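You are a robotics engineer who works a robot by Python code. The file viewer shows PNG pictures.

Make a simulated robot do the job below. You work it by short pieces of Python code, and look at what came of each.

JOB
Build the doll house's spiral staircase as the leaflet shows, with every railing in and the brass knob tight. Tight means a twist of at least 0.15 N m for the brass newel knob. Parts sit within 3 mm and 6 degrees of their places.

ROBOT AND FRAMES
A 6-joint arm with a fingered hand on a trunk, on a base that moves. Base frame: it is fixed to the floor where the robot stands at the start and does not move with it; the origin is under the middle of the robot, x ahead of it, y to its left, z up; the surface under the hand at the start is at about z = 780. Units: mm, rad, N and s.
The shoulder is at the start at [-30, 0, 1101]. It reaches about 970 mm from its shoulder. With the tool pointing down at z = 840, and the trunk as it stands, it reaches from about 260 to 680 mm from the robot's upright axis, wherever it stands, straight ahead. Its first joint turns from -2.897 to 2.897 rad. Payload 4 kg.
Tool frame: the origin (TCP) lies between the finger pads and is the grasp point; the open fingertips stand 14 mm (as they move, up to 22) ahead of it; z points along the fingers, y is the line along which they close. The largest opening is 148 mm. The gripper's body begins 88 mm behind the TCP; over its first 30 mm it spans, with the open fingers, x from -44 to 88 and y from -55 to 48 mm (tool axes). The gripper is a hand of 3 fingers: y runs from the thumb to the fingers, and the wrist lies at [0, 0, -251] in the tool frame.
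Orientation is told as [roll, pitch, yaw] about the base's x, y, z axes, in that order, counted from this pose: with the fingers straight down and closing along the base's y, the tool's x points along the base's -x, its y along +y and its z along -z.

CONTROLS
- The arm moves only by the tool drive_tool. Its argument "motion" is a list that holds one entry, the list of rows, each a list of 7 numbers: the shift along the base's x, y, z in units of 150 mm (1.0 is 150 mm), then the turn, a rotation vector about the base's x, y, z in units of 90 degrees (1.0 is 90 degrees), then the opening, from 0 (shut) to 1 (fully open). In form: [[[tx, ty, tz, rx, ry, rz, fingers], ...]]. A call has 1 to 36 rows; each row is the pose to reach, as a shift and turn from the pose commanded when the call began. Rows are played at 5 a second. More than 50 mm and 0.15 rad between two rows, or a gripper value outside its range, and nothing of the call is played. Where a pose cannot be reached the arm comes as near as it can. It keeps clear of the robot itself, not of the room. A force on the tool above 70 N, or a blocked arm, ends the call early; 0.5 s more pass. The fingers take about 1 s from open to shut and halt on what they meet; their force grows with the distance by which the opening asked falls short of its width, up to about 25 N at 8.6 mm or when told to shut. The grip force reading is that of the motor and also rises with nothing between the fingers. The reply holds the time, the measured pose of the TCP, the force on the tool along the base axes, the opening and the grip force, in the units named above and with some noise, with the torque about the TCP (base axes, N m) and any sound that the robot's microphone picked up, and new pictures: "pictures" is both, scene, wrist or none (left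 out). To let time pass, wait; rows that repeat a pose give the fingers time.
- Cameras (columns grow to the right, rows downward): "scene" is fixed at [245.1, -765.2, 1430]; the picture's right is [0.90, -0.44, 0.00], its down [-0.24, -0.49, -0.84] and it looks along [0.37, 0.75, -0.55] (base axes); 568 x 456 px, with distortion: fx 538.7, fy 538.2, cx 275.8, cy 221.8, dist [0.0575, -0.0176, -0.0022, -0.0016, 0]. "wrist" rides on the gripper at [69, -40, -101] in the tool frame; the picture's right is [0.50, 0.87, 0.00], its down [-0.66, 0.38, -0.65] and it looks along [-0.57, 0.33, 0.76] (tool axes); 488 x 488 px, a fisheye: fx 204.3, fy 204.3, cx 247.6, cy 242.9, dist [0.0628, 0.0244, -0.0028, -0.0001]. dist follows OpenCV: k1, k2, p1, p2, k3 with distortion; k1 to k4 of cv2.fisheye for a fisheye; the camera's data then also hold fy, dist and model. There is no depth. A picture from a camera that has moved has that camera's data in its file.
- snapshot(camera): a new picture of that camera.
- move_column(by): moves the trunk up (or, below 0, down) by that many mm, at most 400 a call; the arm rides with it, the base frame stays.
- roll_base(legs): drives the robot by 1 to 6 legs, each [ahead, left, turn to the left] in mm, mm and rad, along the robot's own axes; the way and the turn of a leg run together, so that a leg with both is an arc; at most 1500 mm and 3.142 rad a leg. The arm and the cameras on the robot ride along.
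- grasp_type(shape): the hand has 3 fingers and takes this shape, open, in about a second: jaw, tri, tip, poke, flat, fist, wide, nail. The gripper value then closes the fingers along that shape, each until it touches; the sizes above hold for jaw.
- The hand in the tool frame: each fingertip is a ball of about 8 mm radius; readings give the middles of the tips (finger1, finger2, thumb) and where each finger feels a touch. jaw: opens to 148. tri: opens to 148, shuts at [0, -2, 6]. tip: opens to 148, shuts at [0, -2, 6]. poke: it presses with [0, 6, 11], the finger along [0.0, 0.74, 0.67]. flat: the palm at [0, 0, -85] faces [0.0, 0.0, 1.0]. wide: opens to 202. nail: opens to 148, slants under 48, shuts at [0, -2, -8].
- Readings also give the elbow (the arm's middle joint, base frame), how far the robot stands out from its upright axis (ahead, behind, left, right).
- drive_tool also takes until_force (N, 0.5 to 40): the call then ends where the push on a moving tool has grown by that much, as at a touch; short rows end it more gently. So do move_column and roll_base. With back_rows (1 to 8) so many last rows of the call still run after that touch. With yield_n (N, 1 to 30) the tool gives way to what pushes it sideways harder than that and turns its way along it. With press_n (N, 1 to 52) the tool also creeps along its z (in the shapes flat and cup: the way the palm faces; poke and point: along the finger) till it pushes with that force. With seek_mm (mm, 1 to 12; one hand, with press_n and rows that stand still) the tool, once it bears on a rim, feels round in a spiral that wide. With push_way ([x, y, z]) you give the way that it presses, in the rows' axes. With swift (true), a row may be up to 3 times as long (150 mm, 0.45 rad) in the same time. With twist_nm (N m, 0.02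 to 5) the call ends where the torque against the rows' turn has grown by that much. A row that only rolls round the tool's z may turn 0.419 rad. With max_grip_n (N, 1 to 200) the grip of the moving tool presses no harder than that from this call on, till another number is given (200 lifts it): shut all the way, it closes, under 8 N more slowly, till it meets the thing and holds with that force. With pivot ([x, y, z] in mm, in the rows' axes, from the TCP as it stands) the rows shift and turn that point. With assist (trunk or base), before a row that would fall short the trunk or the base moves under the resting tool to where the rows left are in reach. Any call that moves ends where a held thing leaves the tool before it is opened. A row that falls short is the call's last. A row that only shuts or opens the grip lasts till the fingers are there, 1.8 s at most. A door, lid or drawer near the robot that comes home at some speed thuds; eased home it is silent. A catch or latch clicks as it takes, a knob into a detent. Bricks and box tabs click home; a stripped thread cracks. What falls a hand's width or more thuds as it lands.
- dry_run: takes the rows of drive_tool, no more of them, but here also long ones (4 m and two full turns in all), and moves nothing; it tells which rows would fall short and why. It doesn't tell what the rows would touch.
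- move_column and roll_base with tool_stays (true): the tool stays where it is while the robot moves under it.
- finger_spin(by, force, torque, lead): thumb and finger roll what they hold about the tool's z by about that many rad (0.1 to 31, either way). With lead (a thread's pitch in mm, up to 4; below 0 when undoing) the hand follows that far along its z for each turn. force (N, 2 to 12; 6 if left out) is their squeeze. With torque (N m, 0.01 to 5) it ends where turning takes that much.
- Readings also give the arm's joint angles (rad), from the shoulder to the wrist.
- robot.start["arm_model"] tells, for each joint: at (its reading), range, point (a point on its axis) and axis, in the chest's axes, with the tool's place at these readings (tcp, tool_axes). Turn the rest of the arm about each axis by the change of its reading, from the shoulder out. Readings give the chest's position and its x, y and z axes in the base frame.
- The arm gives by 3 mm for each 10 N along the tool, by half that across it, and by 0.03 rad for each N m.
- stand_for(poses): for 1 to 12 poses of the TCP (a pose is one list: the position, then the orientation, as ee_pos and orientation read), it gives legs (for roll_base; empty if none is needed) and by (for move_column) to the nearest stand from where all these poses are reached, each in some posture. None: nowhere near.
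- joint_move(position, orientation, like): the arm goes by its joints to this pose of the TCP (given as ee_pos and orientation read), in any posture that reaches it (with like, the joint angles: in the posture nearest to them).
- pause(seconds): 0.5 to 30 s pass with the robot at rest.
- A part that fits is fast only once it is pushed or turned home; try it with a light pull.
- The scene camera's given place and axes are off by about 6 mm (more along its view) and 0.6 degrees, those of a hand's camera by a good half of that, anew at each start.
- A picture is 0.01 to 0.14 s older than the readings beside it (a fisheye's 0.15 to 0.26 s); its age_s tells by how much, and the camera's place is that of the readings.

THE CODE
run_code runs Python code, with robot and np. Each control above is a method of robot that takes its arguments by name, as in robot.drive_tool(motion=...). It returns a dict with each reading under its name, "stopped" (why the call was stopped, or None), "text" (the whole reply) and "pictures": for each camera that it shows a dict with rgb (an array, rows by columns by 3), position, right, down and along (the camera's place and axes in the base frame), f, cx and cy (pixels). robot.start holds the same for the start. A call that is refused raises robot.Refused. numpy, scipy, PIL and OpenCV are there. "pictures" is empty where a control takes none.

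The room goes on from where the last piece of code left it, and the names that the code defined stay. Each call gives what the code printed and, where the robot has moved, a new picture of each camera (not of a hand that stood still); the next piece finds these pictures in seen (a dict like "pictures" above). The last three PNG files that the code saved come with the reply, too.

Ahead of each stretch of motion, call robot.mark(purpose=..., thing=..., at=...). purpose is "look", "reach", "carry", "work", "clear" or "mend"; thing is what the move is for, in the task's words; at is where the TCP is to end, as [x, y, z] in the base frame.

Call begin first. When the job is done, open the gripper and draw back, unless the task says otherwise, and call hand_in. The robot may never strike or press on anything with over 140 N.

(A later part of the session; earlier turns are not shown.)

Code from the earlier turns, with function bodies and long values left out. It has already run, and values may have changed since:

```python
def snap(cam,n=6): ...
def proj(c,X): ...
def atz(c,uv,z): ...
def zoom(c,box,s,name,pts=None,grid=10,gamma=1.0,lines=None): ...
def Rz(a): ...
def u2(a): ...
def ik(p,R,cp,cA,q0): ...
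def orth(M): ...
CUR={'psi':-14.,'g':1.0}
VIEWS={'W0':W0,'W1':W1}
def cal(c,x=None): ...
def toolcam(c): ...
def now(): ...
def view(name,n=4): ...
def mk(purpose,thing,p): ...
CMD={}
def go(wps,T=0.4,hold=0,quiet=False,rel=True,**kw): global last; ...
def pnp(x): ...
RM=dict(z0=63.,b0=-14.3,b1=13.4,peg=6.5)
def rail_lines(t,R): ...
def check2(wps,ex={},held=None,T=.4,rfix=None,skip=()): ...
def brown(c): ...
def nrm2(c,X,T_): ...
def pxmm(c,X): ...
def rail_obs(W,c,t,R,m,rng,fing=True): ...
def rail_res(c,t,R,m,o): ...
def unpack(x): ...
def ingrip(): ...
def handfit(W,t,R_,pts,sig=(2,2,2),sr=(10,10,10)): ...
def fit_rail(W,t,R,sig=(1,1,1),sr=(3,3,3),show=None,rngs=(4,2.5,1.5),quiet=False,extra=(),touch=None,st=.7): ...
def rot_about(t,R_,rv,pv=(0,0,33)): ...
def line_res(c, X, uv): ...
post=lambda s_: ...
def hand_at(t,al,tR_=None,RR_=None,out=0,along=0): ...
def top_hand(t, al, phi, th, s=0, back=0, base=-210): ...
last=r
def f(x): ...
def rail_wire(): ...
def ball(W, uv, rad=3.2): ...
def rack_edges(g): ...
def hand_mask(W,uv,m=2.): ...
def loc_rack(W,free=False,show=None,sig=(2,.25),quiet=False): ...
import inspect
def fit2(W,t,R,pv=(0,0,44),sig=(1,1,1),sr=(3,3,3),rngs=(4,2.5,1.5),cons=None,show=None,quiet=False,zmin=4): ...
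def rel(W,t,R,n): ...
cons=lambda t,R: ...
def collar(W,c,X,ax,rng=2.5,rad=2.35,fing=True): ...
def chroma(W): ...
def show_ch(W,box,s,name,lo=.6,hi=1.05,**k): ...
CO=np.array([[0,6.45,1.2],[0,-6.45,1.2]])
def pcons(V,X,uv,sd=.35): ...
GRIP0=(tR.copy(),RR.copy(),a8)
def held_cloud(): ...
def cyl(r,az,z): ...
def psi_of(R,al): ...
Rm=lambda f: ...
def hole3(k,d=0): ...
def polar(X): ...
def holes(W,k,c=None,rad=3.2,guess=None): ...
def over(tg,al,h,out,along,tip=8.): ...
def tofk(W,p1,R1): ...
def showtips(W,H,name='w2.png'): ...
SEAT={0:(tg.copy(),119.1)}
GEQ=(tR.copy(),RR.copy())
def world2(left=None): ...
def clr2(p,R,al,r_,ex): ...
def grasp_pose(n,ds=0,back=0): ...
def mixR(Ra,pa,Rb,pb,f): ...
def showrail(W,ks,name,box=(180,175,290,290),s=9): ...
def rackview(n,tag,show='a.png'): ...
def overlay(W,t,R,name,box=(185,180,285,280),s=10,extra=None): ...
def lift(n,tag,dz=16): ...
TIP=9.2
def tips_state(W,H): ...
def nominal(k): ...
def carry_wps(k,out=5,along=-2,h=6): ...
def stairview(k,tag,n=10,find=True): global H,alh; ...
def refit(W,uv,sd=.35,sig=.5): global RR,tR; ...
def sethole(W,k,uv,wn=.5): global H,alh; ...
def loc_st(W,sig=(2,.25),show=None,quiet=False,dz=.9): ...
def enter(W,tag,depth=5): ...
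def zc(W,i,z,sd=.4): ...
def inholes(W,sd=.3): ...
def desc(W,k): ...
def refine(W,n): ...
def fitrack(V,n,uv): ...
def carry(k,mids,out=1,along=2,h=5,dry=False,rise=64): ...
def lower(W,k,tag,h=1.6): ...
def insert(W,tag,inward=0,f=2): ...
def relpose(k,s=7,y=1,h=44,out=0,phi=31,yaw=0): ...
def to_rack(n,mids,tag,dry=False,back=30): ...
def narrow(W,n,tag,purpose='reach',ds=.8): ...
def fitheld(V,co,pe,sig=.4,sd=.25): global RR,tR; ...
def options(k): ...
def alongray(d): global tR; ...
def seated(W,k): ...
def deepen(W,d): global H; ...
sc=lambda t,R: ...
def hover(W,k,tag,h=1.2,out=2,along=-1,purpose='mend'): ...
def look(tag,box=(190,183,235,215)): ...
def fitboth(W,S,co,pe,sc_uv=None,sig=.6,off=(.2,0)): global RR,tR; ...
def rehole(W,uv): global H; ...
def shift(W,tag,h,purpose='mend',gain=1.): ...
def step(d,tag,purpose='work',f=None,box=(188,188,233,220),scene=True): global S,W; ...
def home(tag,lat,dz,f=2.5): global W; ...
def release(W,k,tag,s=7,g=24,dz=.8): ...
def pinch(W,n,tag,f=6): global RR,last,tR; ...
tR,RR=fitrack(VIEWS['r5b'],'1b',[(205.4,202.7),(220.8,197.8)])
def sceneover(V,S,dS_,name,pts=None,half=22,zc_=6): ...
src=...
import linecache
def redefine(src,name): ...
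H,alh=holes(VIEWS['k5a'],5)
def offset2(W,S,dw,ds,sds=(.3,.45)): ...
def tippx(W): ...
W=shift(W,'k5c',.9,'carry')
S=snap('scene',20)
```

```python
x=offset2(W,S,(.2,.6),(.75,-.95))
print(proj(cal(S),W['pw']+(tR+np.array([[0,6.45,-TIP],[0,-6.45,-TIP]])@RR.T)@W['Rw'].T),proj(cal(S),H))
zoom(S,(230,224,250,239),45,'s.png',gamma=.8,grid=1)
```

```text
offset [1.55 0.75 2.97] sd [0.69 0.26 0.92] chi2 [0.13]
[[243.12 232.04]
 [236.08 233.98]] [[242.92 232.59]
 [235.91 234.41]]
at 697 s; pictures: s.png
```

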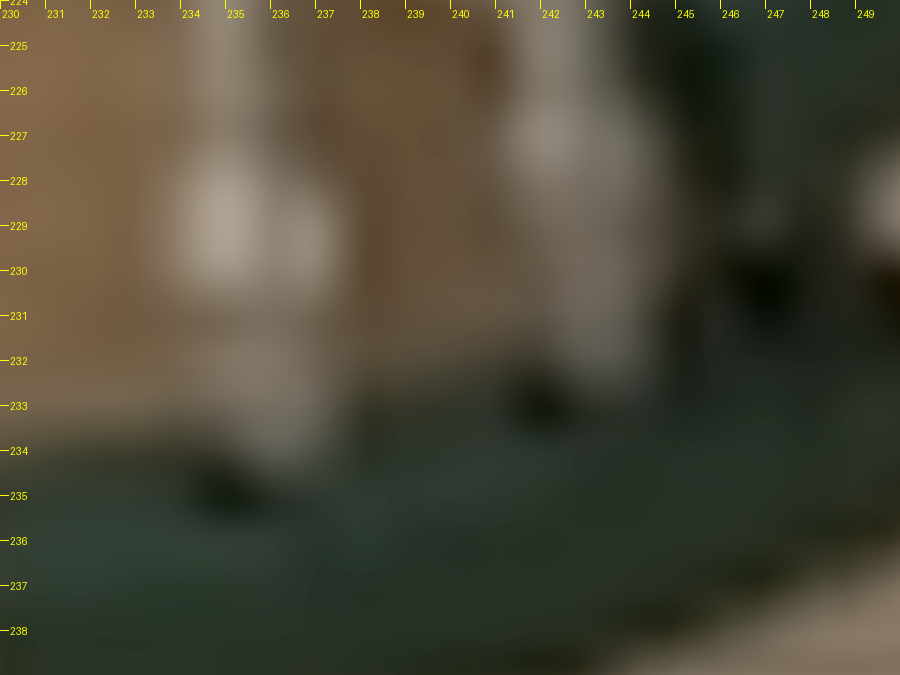

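```python
deepen(W,1.1)
def step(d,tag,purpose='work',f=None,box=(190,183,235,215),scene=True):
    global W,S
    p,R=now();q=p+Rz(alh)@np.array(d,float);mk(purpose,'railing',q)
    kw=dict(until_force=f) if f else {}
    go([dict(p=q,v=7)],hold=1,quiet=True,**kw);W=view(tag,10);loc_st(W);tips_state(W,H);print(last['touch'],last['grip_width'],last['force'],tippx(W))
    overlay(W,tR,RR,'c.png',box=box,s=22,extra=proj(W['cw'],H))
    if scene: S=snap('scene',16);sceneover(W,S,np.zeros(3),'s.png',H,half=12)
step([-1.15,-.45,-2.5],'k5d')
```

```text
at [520.56 -62.32 970.73] psi 53.0 miss [-0.19  1.16 -0.88] fk-cmd [ 0.02  0.83 -0.4 ] rows 5
  stair fix: tcp [522.21 -65.2  972.86] minus fk [ 1.65 -2.88  2.13] rot [ 0.18 -0.24 -0.11] n [36 26  0 12] rms 0.16
  tips-holes (out,along,up) [[-0.08, 0.36, -0.39], [-0.07, 0.37, -0.59]] lean out 0.4 along -0.8
[[2.0, 2.5, 4.4], [-4.0, 1.8, 6.4], None] 2.8 [0.1, 0.4, -0.2] [-0.64 -0.04]
at 698 s; pictures: scene, wrist, c.png, s.png
```

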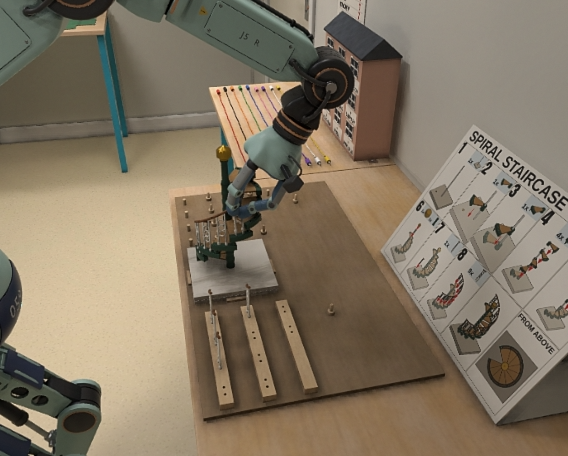

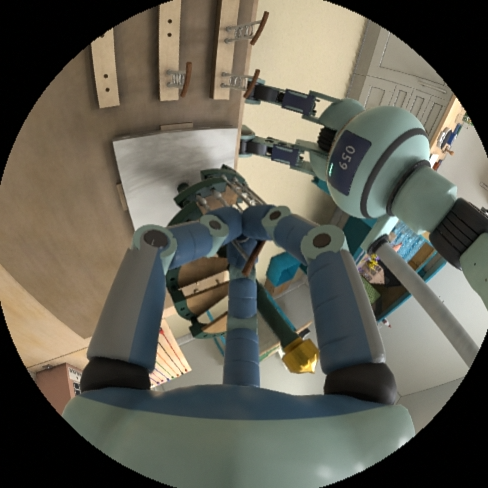

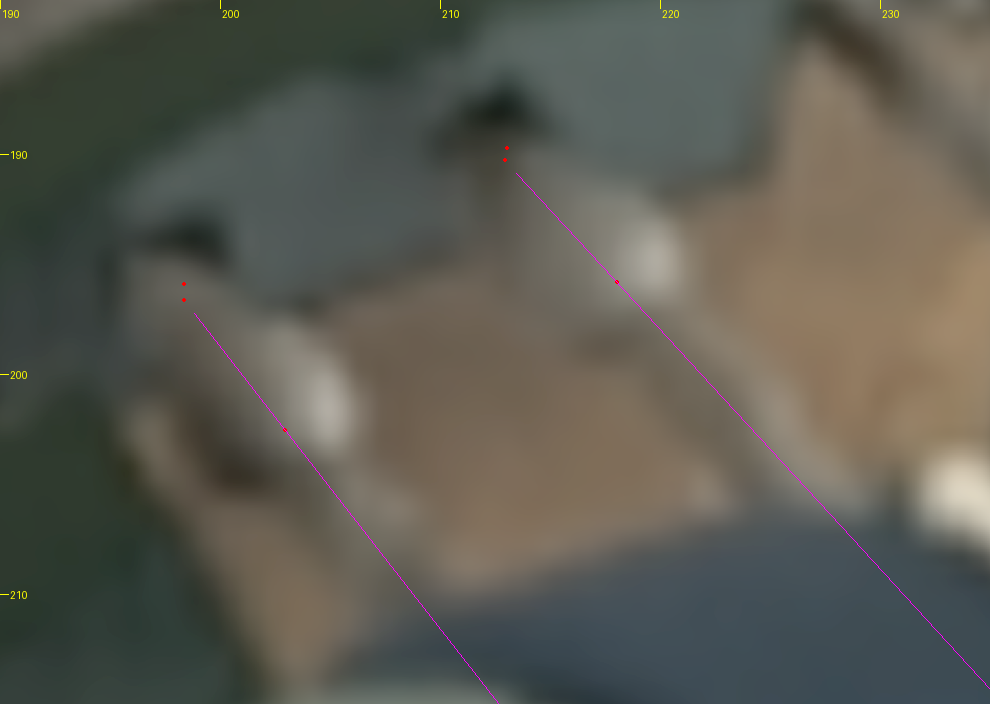

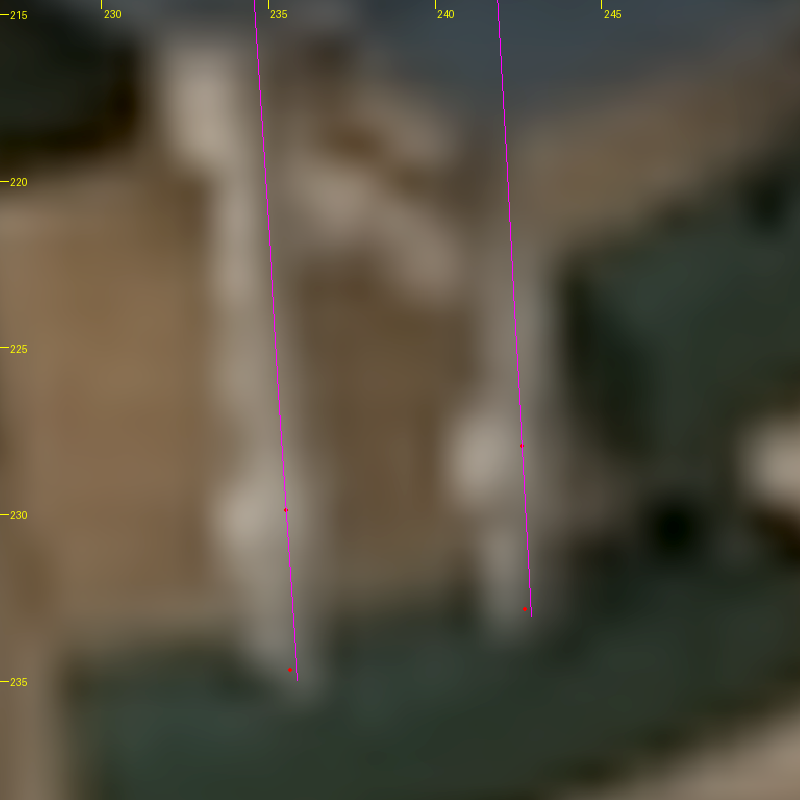

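```python
home('k5e',(.8,0),8.6,f=2.2)
S=snap('scene',16);sceneover(W,S,np.zeros(3),'s.png',H+[0,0,1.2],half=12)
```

```text
t:700.7 | stopped:stopped in row 9: the force on the tool changed by as much as was asked; the commanded pose now lies on the row's line, as far along as the tool got | force:[0.0, 0.1, 1.8] | torque:[0.01, 0.02, -0.03] | grip_width:3.3 | gripper_force:6.1 | fingertips:[[7.0, 2.7, 4.1], [-7.8, 4.5, 6.7], [-0.4, -7.1, 4.6]] | joint angles:[0.117, 0.689, 0.0, 1.274, 0.01, 1.592, -2.861] {'touch': [[2.8, 1.8, 4.6], [-4.1, 1.8, 5.9], None], "joints allow a turn about the tool's z of": [5.76, 0.0], 'stopped in row 9': "the force on the tool changed by as much as was asked; the commanded pose now lies on the row's line, as far along as the tool got"}
  at [519.95 -63.21 964.12] psi 52.8 miss [-0.61 -0.09  3.49] fk-cmd [0. 0. 0.] rows 10
  stair fix: tcp [520.61 -65.07 965.47] minus fk [ 0.66 -1.86  1.35] rot [-0.   -0.07 -0.04] n [36 25  0 12] rms 0.11
  tips-holes (out,along,up) [[0.08, -1.02, -7.78], [0.07, -1.01, -8.02]] lean out 0.2 along -1.0
at 701 s; pictures: scene, wrist, b.png, c.png, s.png
```

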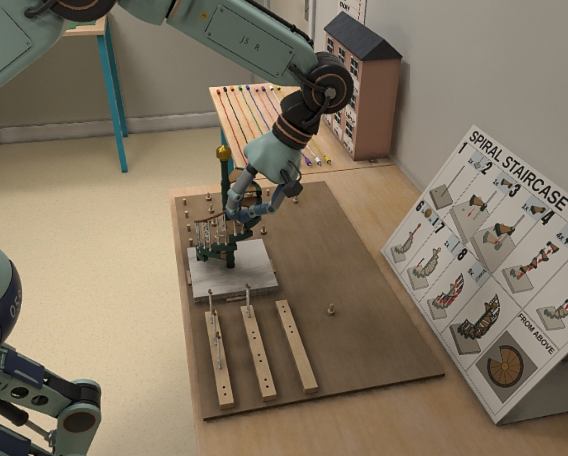

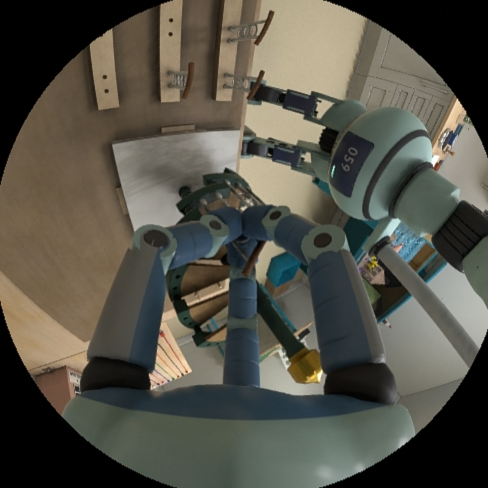

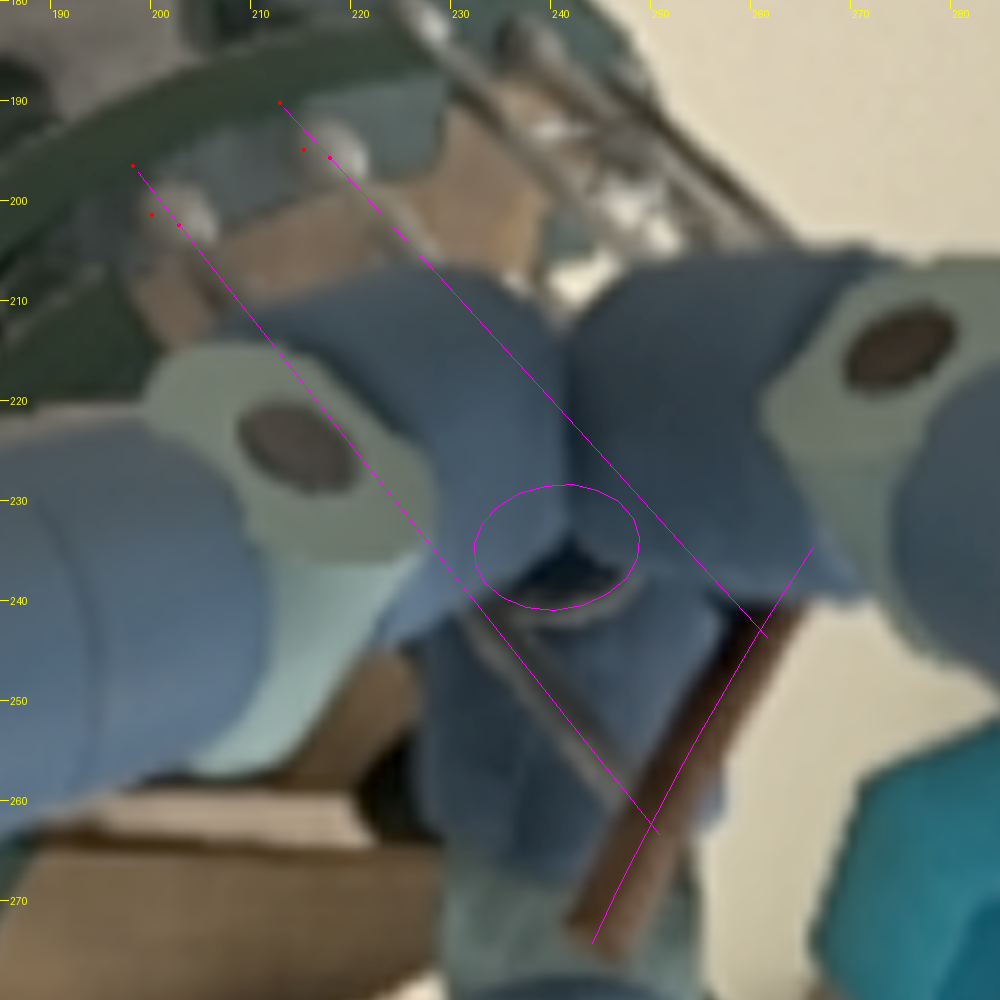

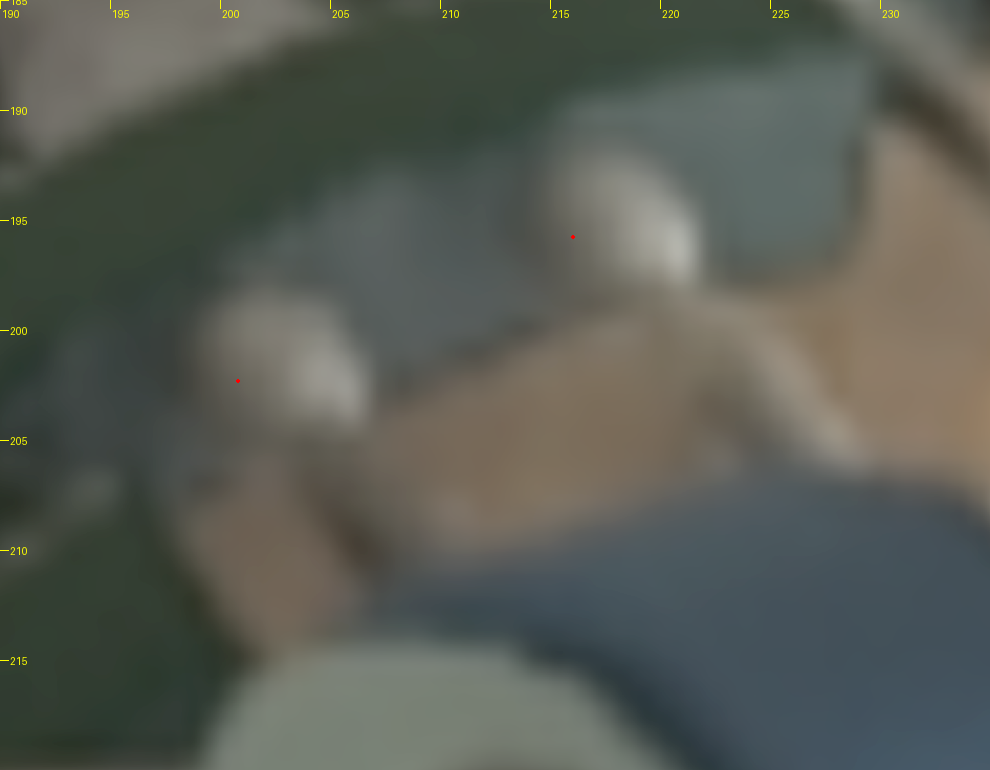

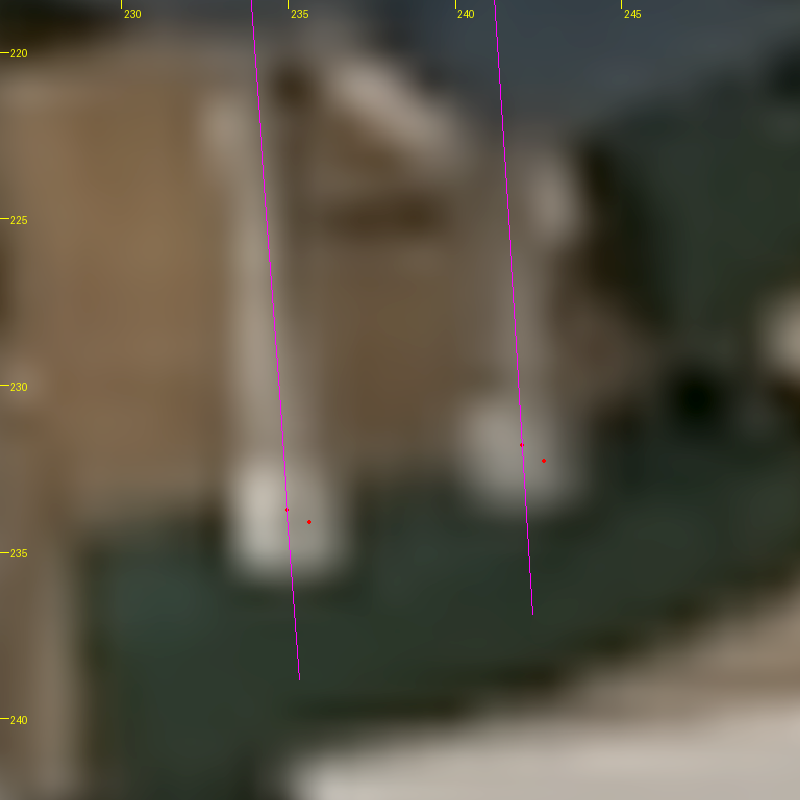

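```python
def byCollars(W,uv):
    global H
    d=np.mean([np.ravel(atz(W['cw'],np.array(q,float),h[2]+1.2))-h for q,h in zip(uv,H)],0)*[1,1,0];H=H+d;print('  seat shift',d@Rz(alh))
byCollars(W,[(202.7,202.0),(217.8,195.4)]);seated(W,5)
W=release(W,5,'k5f')
zoom(snap('scene',8),(0,0,568,456),1.8,'s.png',grid=50)
```

```text
seat shift [-0.39 -1.47  0.  ]
  pinch [ 5.74 -1.74 46.77] axis [10.27 30.41] psi-al -216.4839594726815
[{'R4': (7.7, 1), 'R5': (3.2, 19)}, {'R4': (5.2, 1), 'R5': (5.3, 1)}]
  at [519.75 -64.28 964.05] psi 52.8 miss [-0.19  0.19 -0.87] fk-cmd [-0.19  0.19 -0.87] rows 9
  stair fix: tcp [521.36 -66.49 965.57] minus fk [ 1.61 -2.22  1.52] rot [-0.   -0.11  0.02] n [36 23  0 12] rms 0.13
  pinch [ 7.15 -0.98 46.87] axis [10.35 30.49] psi-al -216.46841407152579
at 704 s; pictures: scene, wrist, a.png, s.png
```

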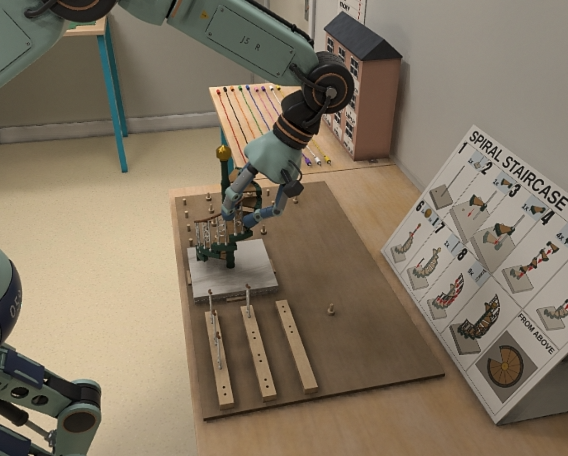

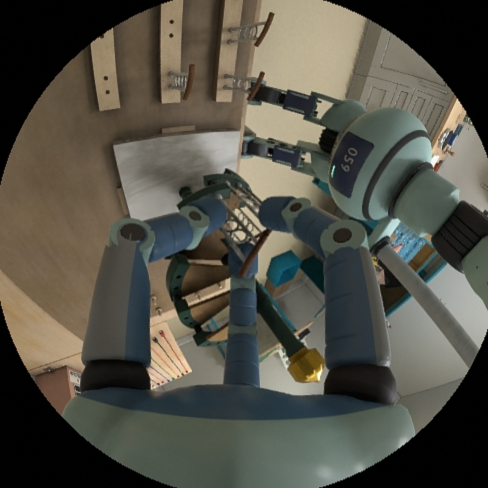

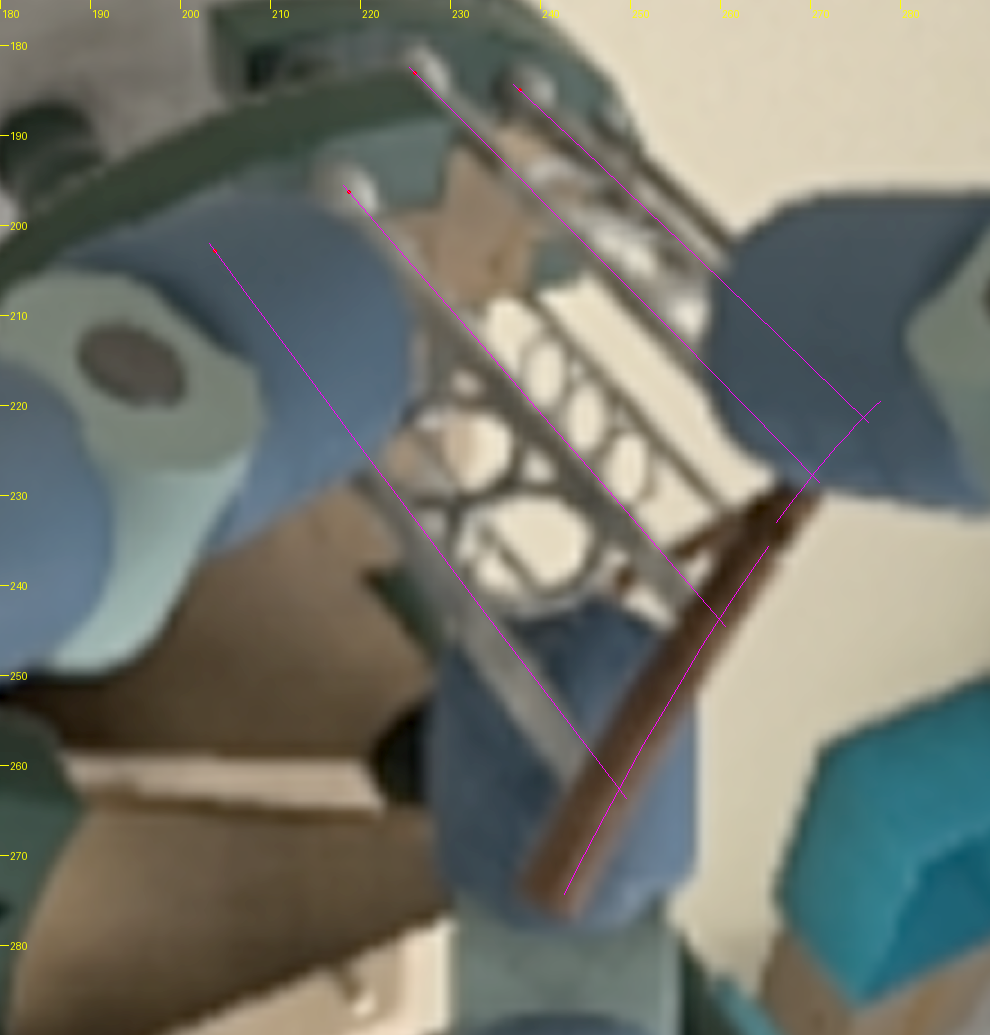

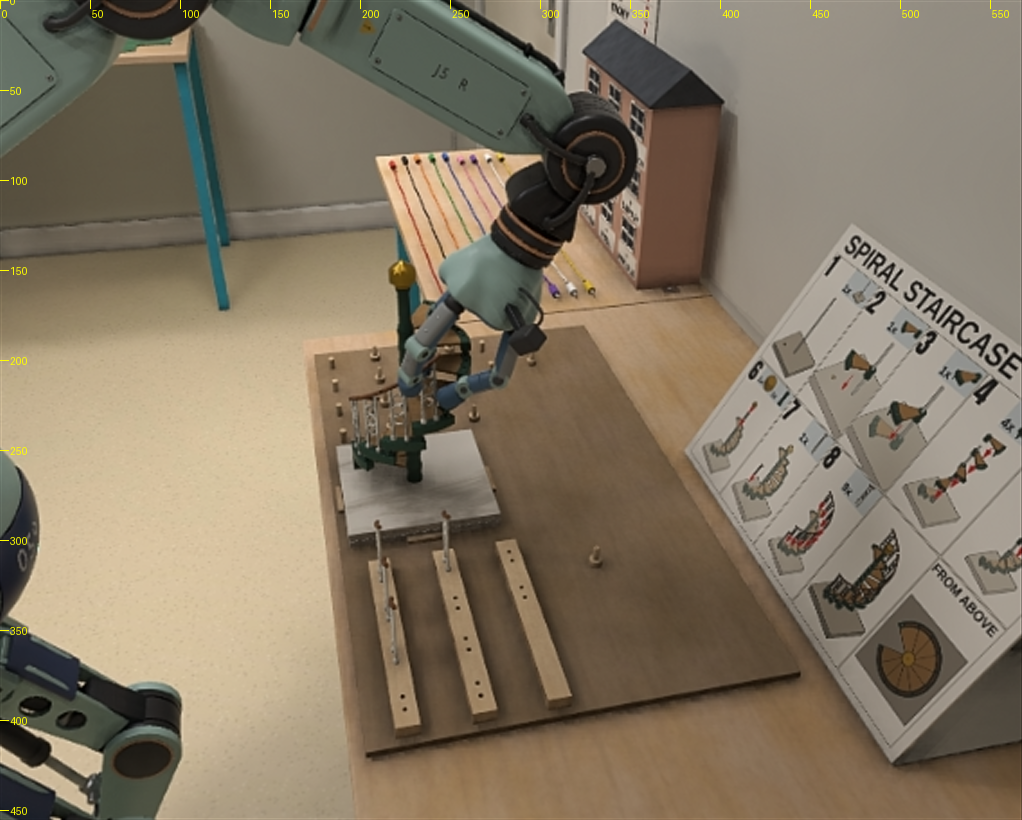

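```python
grips={'semi':(tR,RR),'good':GRIP0[:2],'settled':GEQ}
cp0=np.array(last['chest position']);cA0=orth(np.array(last['chest axes']));hd=-.245
for sh in(160,200,240):
  for fw in(0,):
    cp2=cp0+sh*u2(90+np.degrees(hd))+fw*u2(np.degrees(hd));print('shift',sh)
    for nm,(a_,b_) in grips.items():
        o=[]
        for k_ in(6,7,8,9):
            t,al=nominal(k_);pe,Re=hand_at(t,al,a_,b_,out=2,along=0);ps=psi_of(Re,al);q,e=ik(pe,Re,cp2,cA0,np.array([0,.4,0,1.6,0,1.,-np.radians(ps)-1.85]));o.append(q[[3,4,5,6]].round(2).tolist())
        print('  ',nm,o)
    o=[]
    for n in('0c','0b','1a','0a'):
        pe,Re,_=grasp_pose(n,0,60);q,e=ik(pe,Re,cp2,cA0,np.array([0,.4,0,1.6,0,1.,-1.85]));o.append(np.r_[q[[0,1,3,5]],e].round(2).tolist())
    print('   racks',o)
```

```text
shift 160
   semi [[0.99, -0.29, 1.69, 2.83], [1.22, -0.48, 1.47, 2.54], [1.54, -0.64, 1.18, 2.29], [1.87, -0.79, 0.85, 2.03]]
   good [[1.18, -0.4, 1.51, 2.8], [1.42, -0.57, 1.26, 2.52], [1.72, -0.72, 0.96, 2.27], [2.0, -0.82, 0.63, 1.94]]
   settled [[1.26, -0.5, 1.45, 2.95], [1.54, -0.69, 1.16, 2.71], [1.84, -0.87, 0.84, 2.49], [2.1, -0.99, 0.47, 2.16]]
   racks [[0.93, 1.07, 0.8, 1.63, 0.0], [0.88, 0.91, 1.1, 1.48, 0.0], [0.76, 0.92, 1.06, 1.46, 0.0], [0.83, 0.8, 1.32, 1.36, 0.0]]
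shift 200
   semi [[0.91, -0.31, 1.7, 2.76], [1.19, -0.49, 1.45, 2.48], [1.53, -0.65, 1.14, 2.23], [1.87, -0.79, 0.8, 1.96]]
   good [[1.12, -0.41, 1.51, 2.73], [1.4, -0.58, 1.24, 2.46], [1.71, -0.72, 0.92, 2.2], [1.99, -0.79, 0.57, 1.83]]
   settled [[1.22, -0.52, 1.43, 2.89], [1.52, -0.7, 1.13, 2.66], [1.83, -0.87, 0.78, 2.42], [2.09, -0.94, 0.4, 2.04]]
   racks [[0.96, 1.35, 0.21, 1.92, 0.77], [0.92, 1.03, 0.87, 1.6, 0.0], [0.8, 1.02, 0.85, 1.57, 0.0], [0.87, 0.89, 1.15, 1.45, 0.0]]
shift 240
   semi [[0.81, -0.33, 1.74, 2.69], [1.14, -0.5, 1.44, 2.41], [1.51, -0.65, 1.1, 2.17], [1.86, -0.77, 0.75, 1.88]]
   good [[1.05, -0.43, 1.51, 2.66], [1.36, -0.58, 1.21, 2.4], [1.69, -0.71, 0.88, 2.13], [1.97, -0.74, 0.52, 1.71]]
   settled [[1.17, -0.53, 1.42, 2.82], [1.49, -0.7, 1.09, 2.59], [1.82, -0.86, 0.73, 2.35], [2.07, -0.86, 0.34, 1.89]]
   racks [[0.99, 1.35, 0.21, 1.86, 22.39], [0.95, 1.21, 0.5, 1.78, 0.0], [0.84, 1.2, 0.51, 1.74, 0.0], [0.91, 0.99, 0.94, 1.56, 0.0]]
at 704 s; pictures: none, as the robot has not moved
```

```python
p,R=now();ps0=CUR['psi'];pg,Rg,psg=grasp_pose('0c',1.6);a=SEAT[5][1];d=-R[:,2];d=d-(d@u2(a)+.04)*u2(a)
pm=pg-75*Rg[:,2]+[0,8,0]
w=[dict(p=p+30*d,g=26,v=70),dict(p=p+[15,-70,42],g=30,v=170,**mixR(R,ps0,Rg,psg,.25)),dict(p=pm,v=235,**mixR(R,ps0,Rg,psg,1))]
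res=check2(w,world2())
if min(v[0] for v in res.values())>1.5:
    mk('reach','railing',pg);go(w,hold=1)
    r=robot.roll_base(legs=[[0,160,0]],tool_stays=True);last=r;CMD.clear();print(r['text'])
    cp=np.array(last['chest position']);cA=orth(np.array(last['chest axes']));now()
    W=view('r6p',8);loc_rack(W,sig=(4,.4),show='w.png')
```

```text
rows 18 {'sleeve': (11.8, 0.0, 24), 'R4': (6.1, 0.0, 0), 'R5': (-3.8, 2.6, 18)} J5 0.01..0.49 J6min 1.27 J7 -2.86..-2.09 J4min 1.06 err 0.0 maxdq 0.08
at 704 s; pictures: none, as the robot has not moved
```

```python
w=[dict(p=p+30*d,g=26,v=70),dict(p=p+44*d+[0,-3,4],v=110),dict(p=p+[20,-70,52],g=30,v=170,**mixR(R,ps0,Rg,psg,.25)),dict(p=pm,v=235,**mixR(R,ps0,Rg,psg,1))]
res=check2(w,world2())
if min(v[0] for v in res.values())>1.5:
    mk('reach','railing',pg);go(w,hold=1)
    r=robot.roll_base(legs=[[0,160,0]],tool_stays=True);last=r;CMD.clear();print(r['text'])
    cp=np.array(last['chest position']);cA=orth(np.array(last['chest axes']));now()
    W=view('r6p',8);loc_rack(W,sig=(4,.4),show='w.png')
```

```text
rows 19 {'sleeve': (11.8, 0.0, 24), 'R4': (6.1, 0.0, 0), 'R5': (5.0, 1.6, 19)} J5 0.01..0.49 J6min 1.27 J7 -2.86..-2.09 J4min 1.01 err 0.0 maxdq 0.08
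t:707.6 | force:[0.4, 0.1, 0.2] | torque:[0.03, 0.01, 0.0] | grip_width:29.3 | gripper_force:0.1 | fingertips:[[20.4, 12.5, 6.1], [-19.5, 11.9, 6.4], [0.2, -24.0, 6.3]] | joint angles:[0.761, 0.675, 0.0, 1.525, 0.492, 1.271, -2.093] {"joints allow a turn about the tool's z of": [5.061, -0.873]}
  at [ 406.92 -249.18  916.69] psi -43.1 miss [ 0.63 -0.05 -0.33] fk-cmd [ 0.44  0.14 -1.2 ] rows 20
t: 711.3
ee_pos: [408.2, -249.3, 917.2]
orientation: [0.468, 0.253, -0.687]
force: [0.1, 0.1, -0.2]
torque: [0.02, -0.02, -0.03]
grip_width: 29.3
gripper_force: 0.1
shape: jaw
fingertips: [[20.4, 12.5, 6.1], [-19.5, 11.9, 6.4], [0.2, -24.0, 6.3]]
joint angles: [0.93, 1.042, 0.0, 0.812, 0.414, 1.649, -2.08]
elbow: [257.7, -59.4, 1224.9]
trunk travel left (down, up): [-253.0, 64.0]
robot x, y, heading: [130.9, 254.9, -0.244]
stands out: [451.0, 291.0, 355.0, 615.0]
chest position: [73.5, 269.1, 1106.2]
chest axes: [[0.9596, -0.2366, -0.1522], [0.2393, 0.9709, -0.0001], [0.1478, -0.0364, 0.9884]]
  rack fix: tcp [ 407.26 -249.44  917.87] minus fk [ 0.85 -1.26  0.21] rot [0.14 0.02 0.1 ] n 51 rms 0.13 []
at 711 s; pictures: scene, wrist, w.png
```

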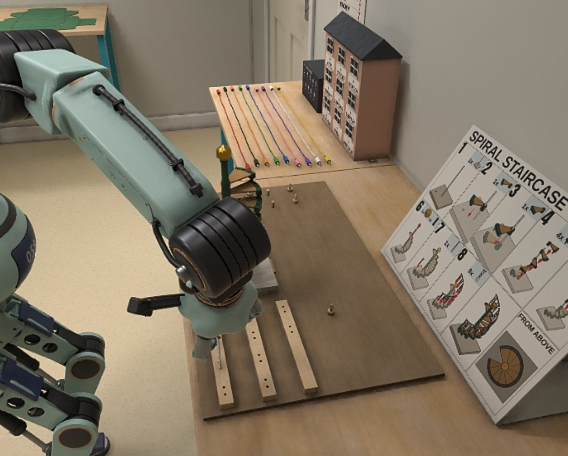

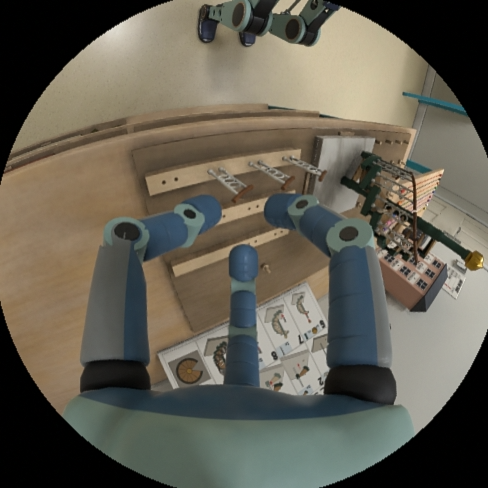

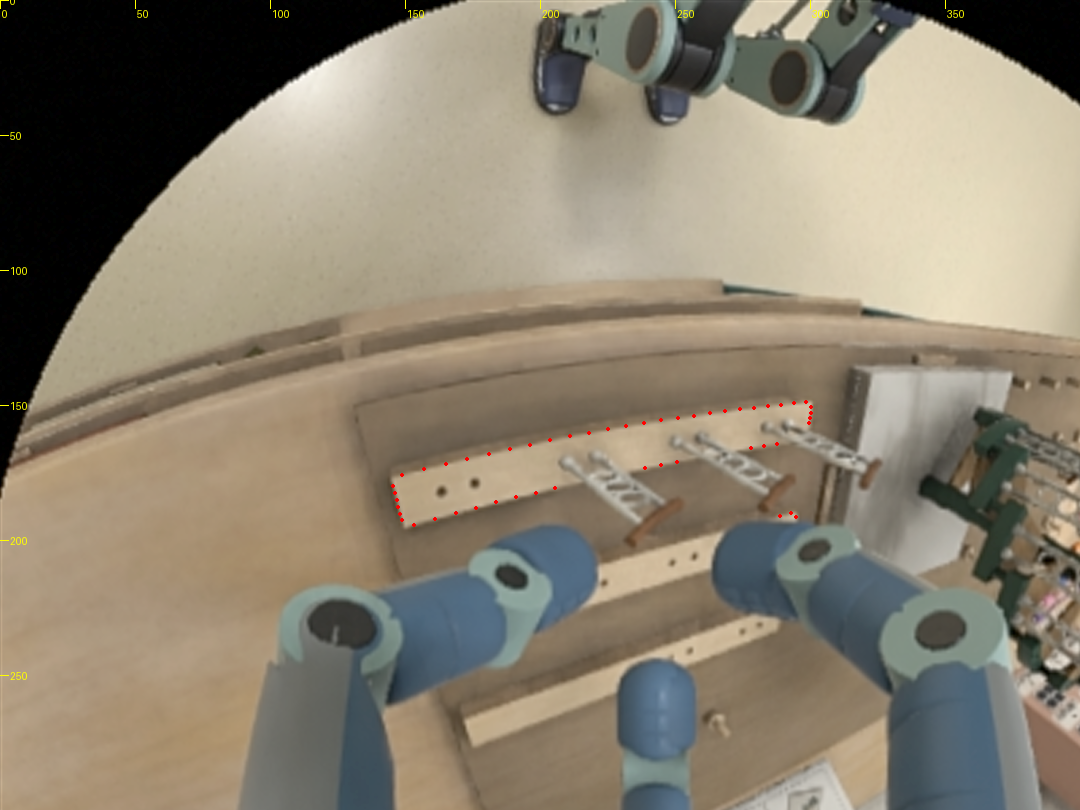

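```python
GP=dict(phi=30,h=46.4,s=2.8,y=-.4,out=0);OFFR=np.array([.6,-1.1,.3])
pg,Rg,psg=grasp_pose('0c',1.6);pg=pg-OFFR;zg=Rg[:,2]
w=[dict(p=pg-28*zg,R=Rg,psi=psg,g=30,v=130),dict(p=pg,v=60)];check2(w,world2())
mk('reach','railing',pg);go(w,hold=2,quiet=True);W=rackview('0c','r6a');refine(W,'0c')
```

```text
rows 7 {'Rk0c': (7.2, 2.4, 18)} J5 0.41..0.43 J6min 1.45 J7 -2.12..-2.08 J4min 0.83 err 0.0 maxdq 0.05
  at [ 414.25 -220.43  850.28] psi -43.3 miss [-0.07 -0.9  -0.59] fk-cmd [0. 0. 0.] rows 9
  rack fix: tcp [ 414.96 -221.69  850.15] minus fk [ 0.7  -1.26 -0.13] rot [ 0.06  0.08 -0.01] n 56 rms 0.09 []
  pinch [ 4.12  0.64 45.38] axis [ 0.04 28.47]
  rack offset (array([ 0.11, -0.22, -0.  ]), array([-0.3 , -0.05, -0.08]))
at 713 s; pictures: scene, wrist, a.png
```

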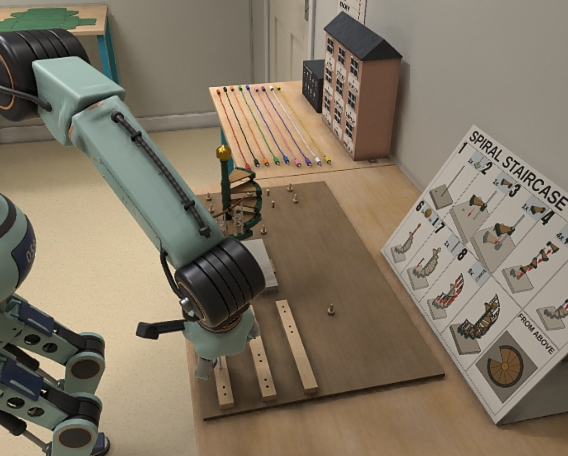

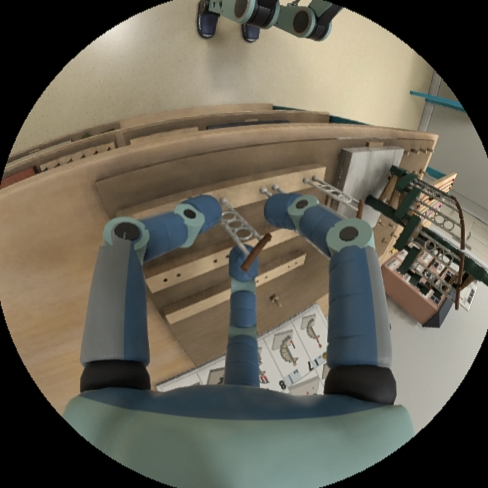

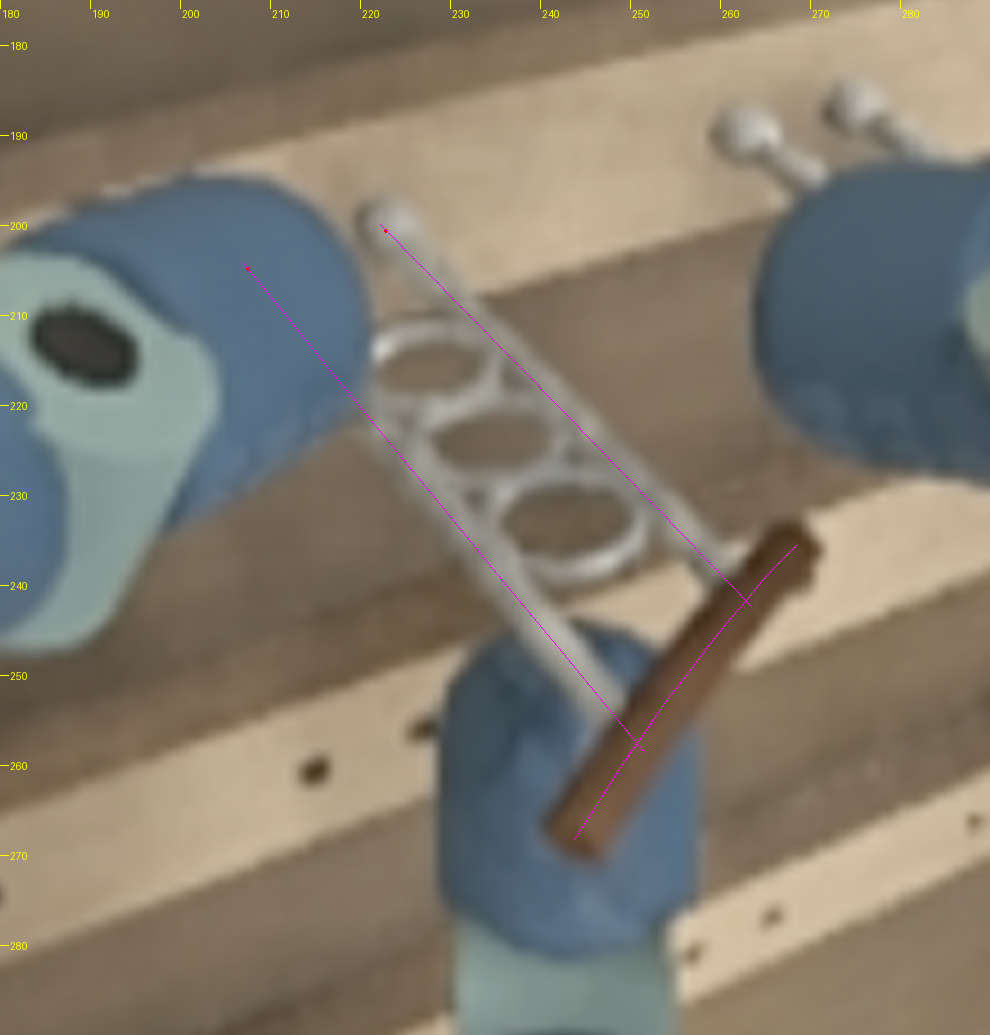

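```python
V=pinch(W,'0c','r6')
if sum(t_ is not None for t_ in last['touch'])>=3: V=lift('0c','r6')
```

```text
t:715.5 | force:[0.4, 0.2, 0.0] | torque:[0.0, -0.01, -0.02] | grip_width:0.3 | gripper_force:5.8 | fingertips:[[6.4, 2.7, 5.7], [-7.8, 3.4, 5.5], [-0.1, -7.6, 6.2]] | joint angles:[0.888, 1.038, 0.0, 1.012, 0.429, 1.447, -2.117] {'mean force': [-0.01, 0.08, 0.08], 'touch': [[2.6, 1.4, 5.9], [-4.2, 1.4, 6.1], None], "joints allow a turn about the tool's z of": [5.061, -0.873]}
  rack fix: tcp [ 415.55 -220.44  851.14] minus fk [ 0.39 -1.73 -0.55] rot [ 0.08  0.1  -0.05] n 59 rms 0.10 []
  pinch [ 3.72 -0.5  46.37]
fit d [-2.04  0.65 -0.1  -0.77 -2.51  3.65] sd [0.83 0.35 0.91 0.41 1.12 1.36] foot sd [0.32 0.21 0.87] n 13 [False  True] 6 cost 10.6 w 2.07
(array([-0.1 ,  0.12, -0.05]), array([-0.77, -2.51,  3.65]))
  tips [[9.6, -7.5, 47.2], [-2.7, -0.9, 44.8], [9.6, 2.9, 40.9]] touch [[7.1, -4.8, 45.7], [1.3, -1.5, 44.1], None]
  foot [ 419.19 -218.2   801.8 ] yaw 170.5 lean out -2.5 along 0.9
at 715 s; pictures: scene, wrist, a.png
```

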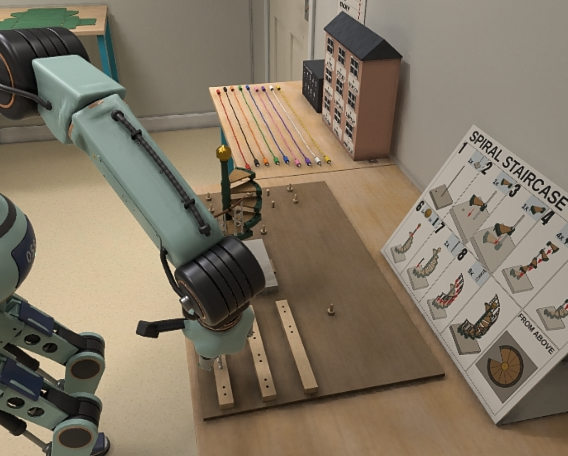

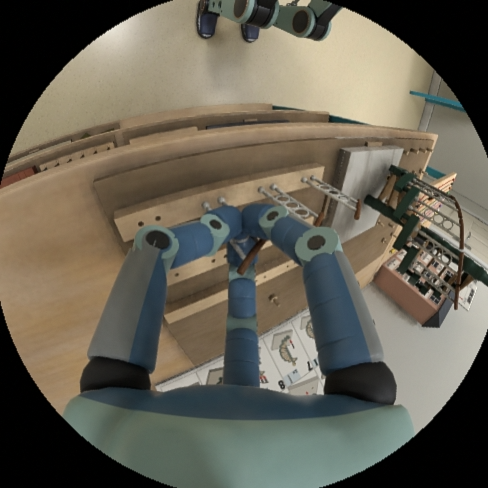

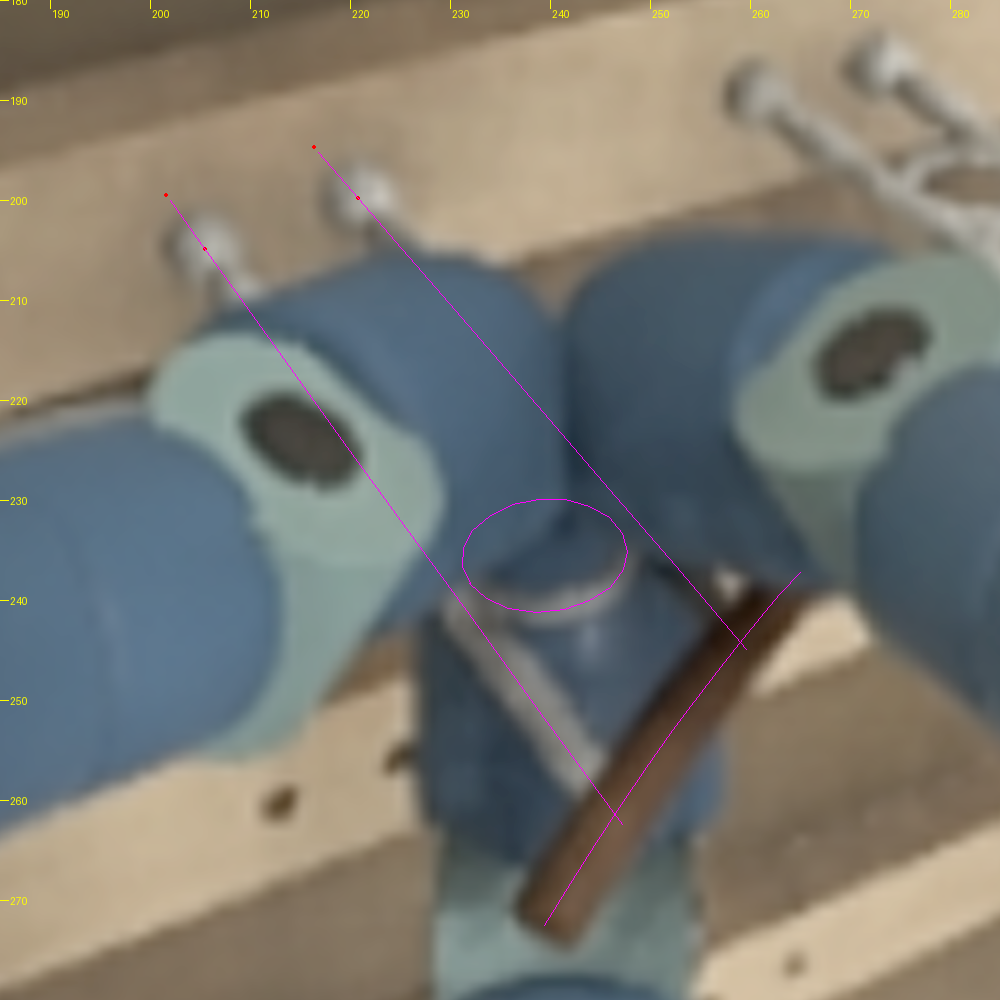

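```python
tR,RR=fitrack(VIEWS['r6b'],'0c',[(205.4,204.7),(220.9,199.6)]);ingrip()
V=lift('0c','r6');print(last['touch'],last['grip_width'])
```

```text
fit d [-2.09  0.64 -0.19 -0.8  -2.68  3.12] sd [0.54 0.23 0.55 0.24 0.55 0.95] foot sd [0.27 0.17 0.52] n 13 [False  True] 6 cost 8.8 w 2.08
(array([-0.02,  0.09, -0.13]), array([-0.8 , -2.68,  3.12]))
  tips [[9.8, -7.4, 47.3], [-2.7, -0.9, 44.9], [9.6, 3.0, 40.9]] touch [[7.2, -4.7, 45.8], [1.4, -1.5, 44.2], None]
  foot [ 419.12 -218.16  801.72] yaw 170.0 lean out -2.7 along 0.9
t:717.0 | force:[0.6, -1.1, -0.1] | torque:[0.01, 0.0, -0.01] | grip_width:0.3 | gripper_force:6.2 | fingertips:[[6.4, 2.7, 5.7], [-7.8, 3.4, 5.5], [-0.1, -7.6, 6.2]] | joint angles:[0.894, 1.019, 0.0, 1.007, 0.431, 1.477, -2.112] {'mean force': [-0.2, -0.19, -0.19], 'touch': [[1.6, 1.9, 6.1], [-4.3, 1.9, 5.8], None], "joints allow a turn about the tool's z of": [5.061, -0.873]}
  at [ 414.43 -219.28  867.26] psi -43.3 miss [-0.72 -0.57 -0.43] fk-cmd [0. 0. 0.] rows 7
  rack fix: tcp [ 416.18 -220.63  866.93] minus fk [ 1.74 -1.35 -0.34] rot [0.14 0.11 0.07] n 56 rms 0.10 []
[[1.6, 1.9, 6.1], [-4.3, 1.9, 5.8], None] 0.3
at 717 s; pictures: scene, wrist, b.png, c.png
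```

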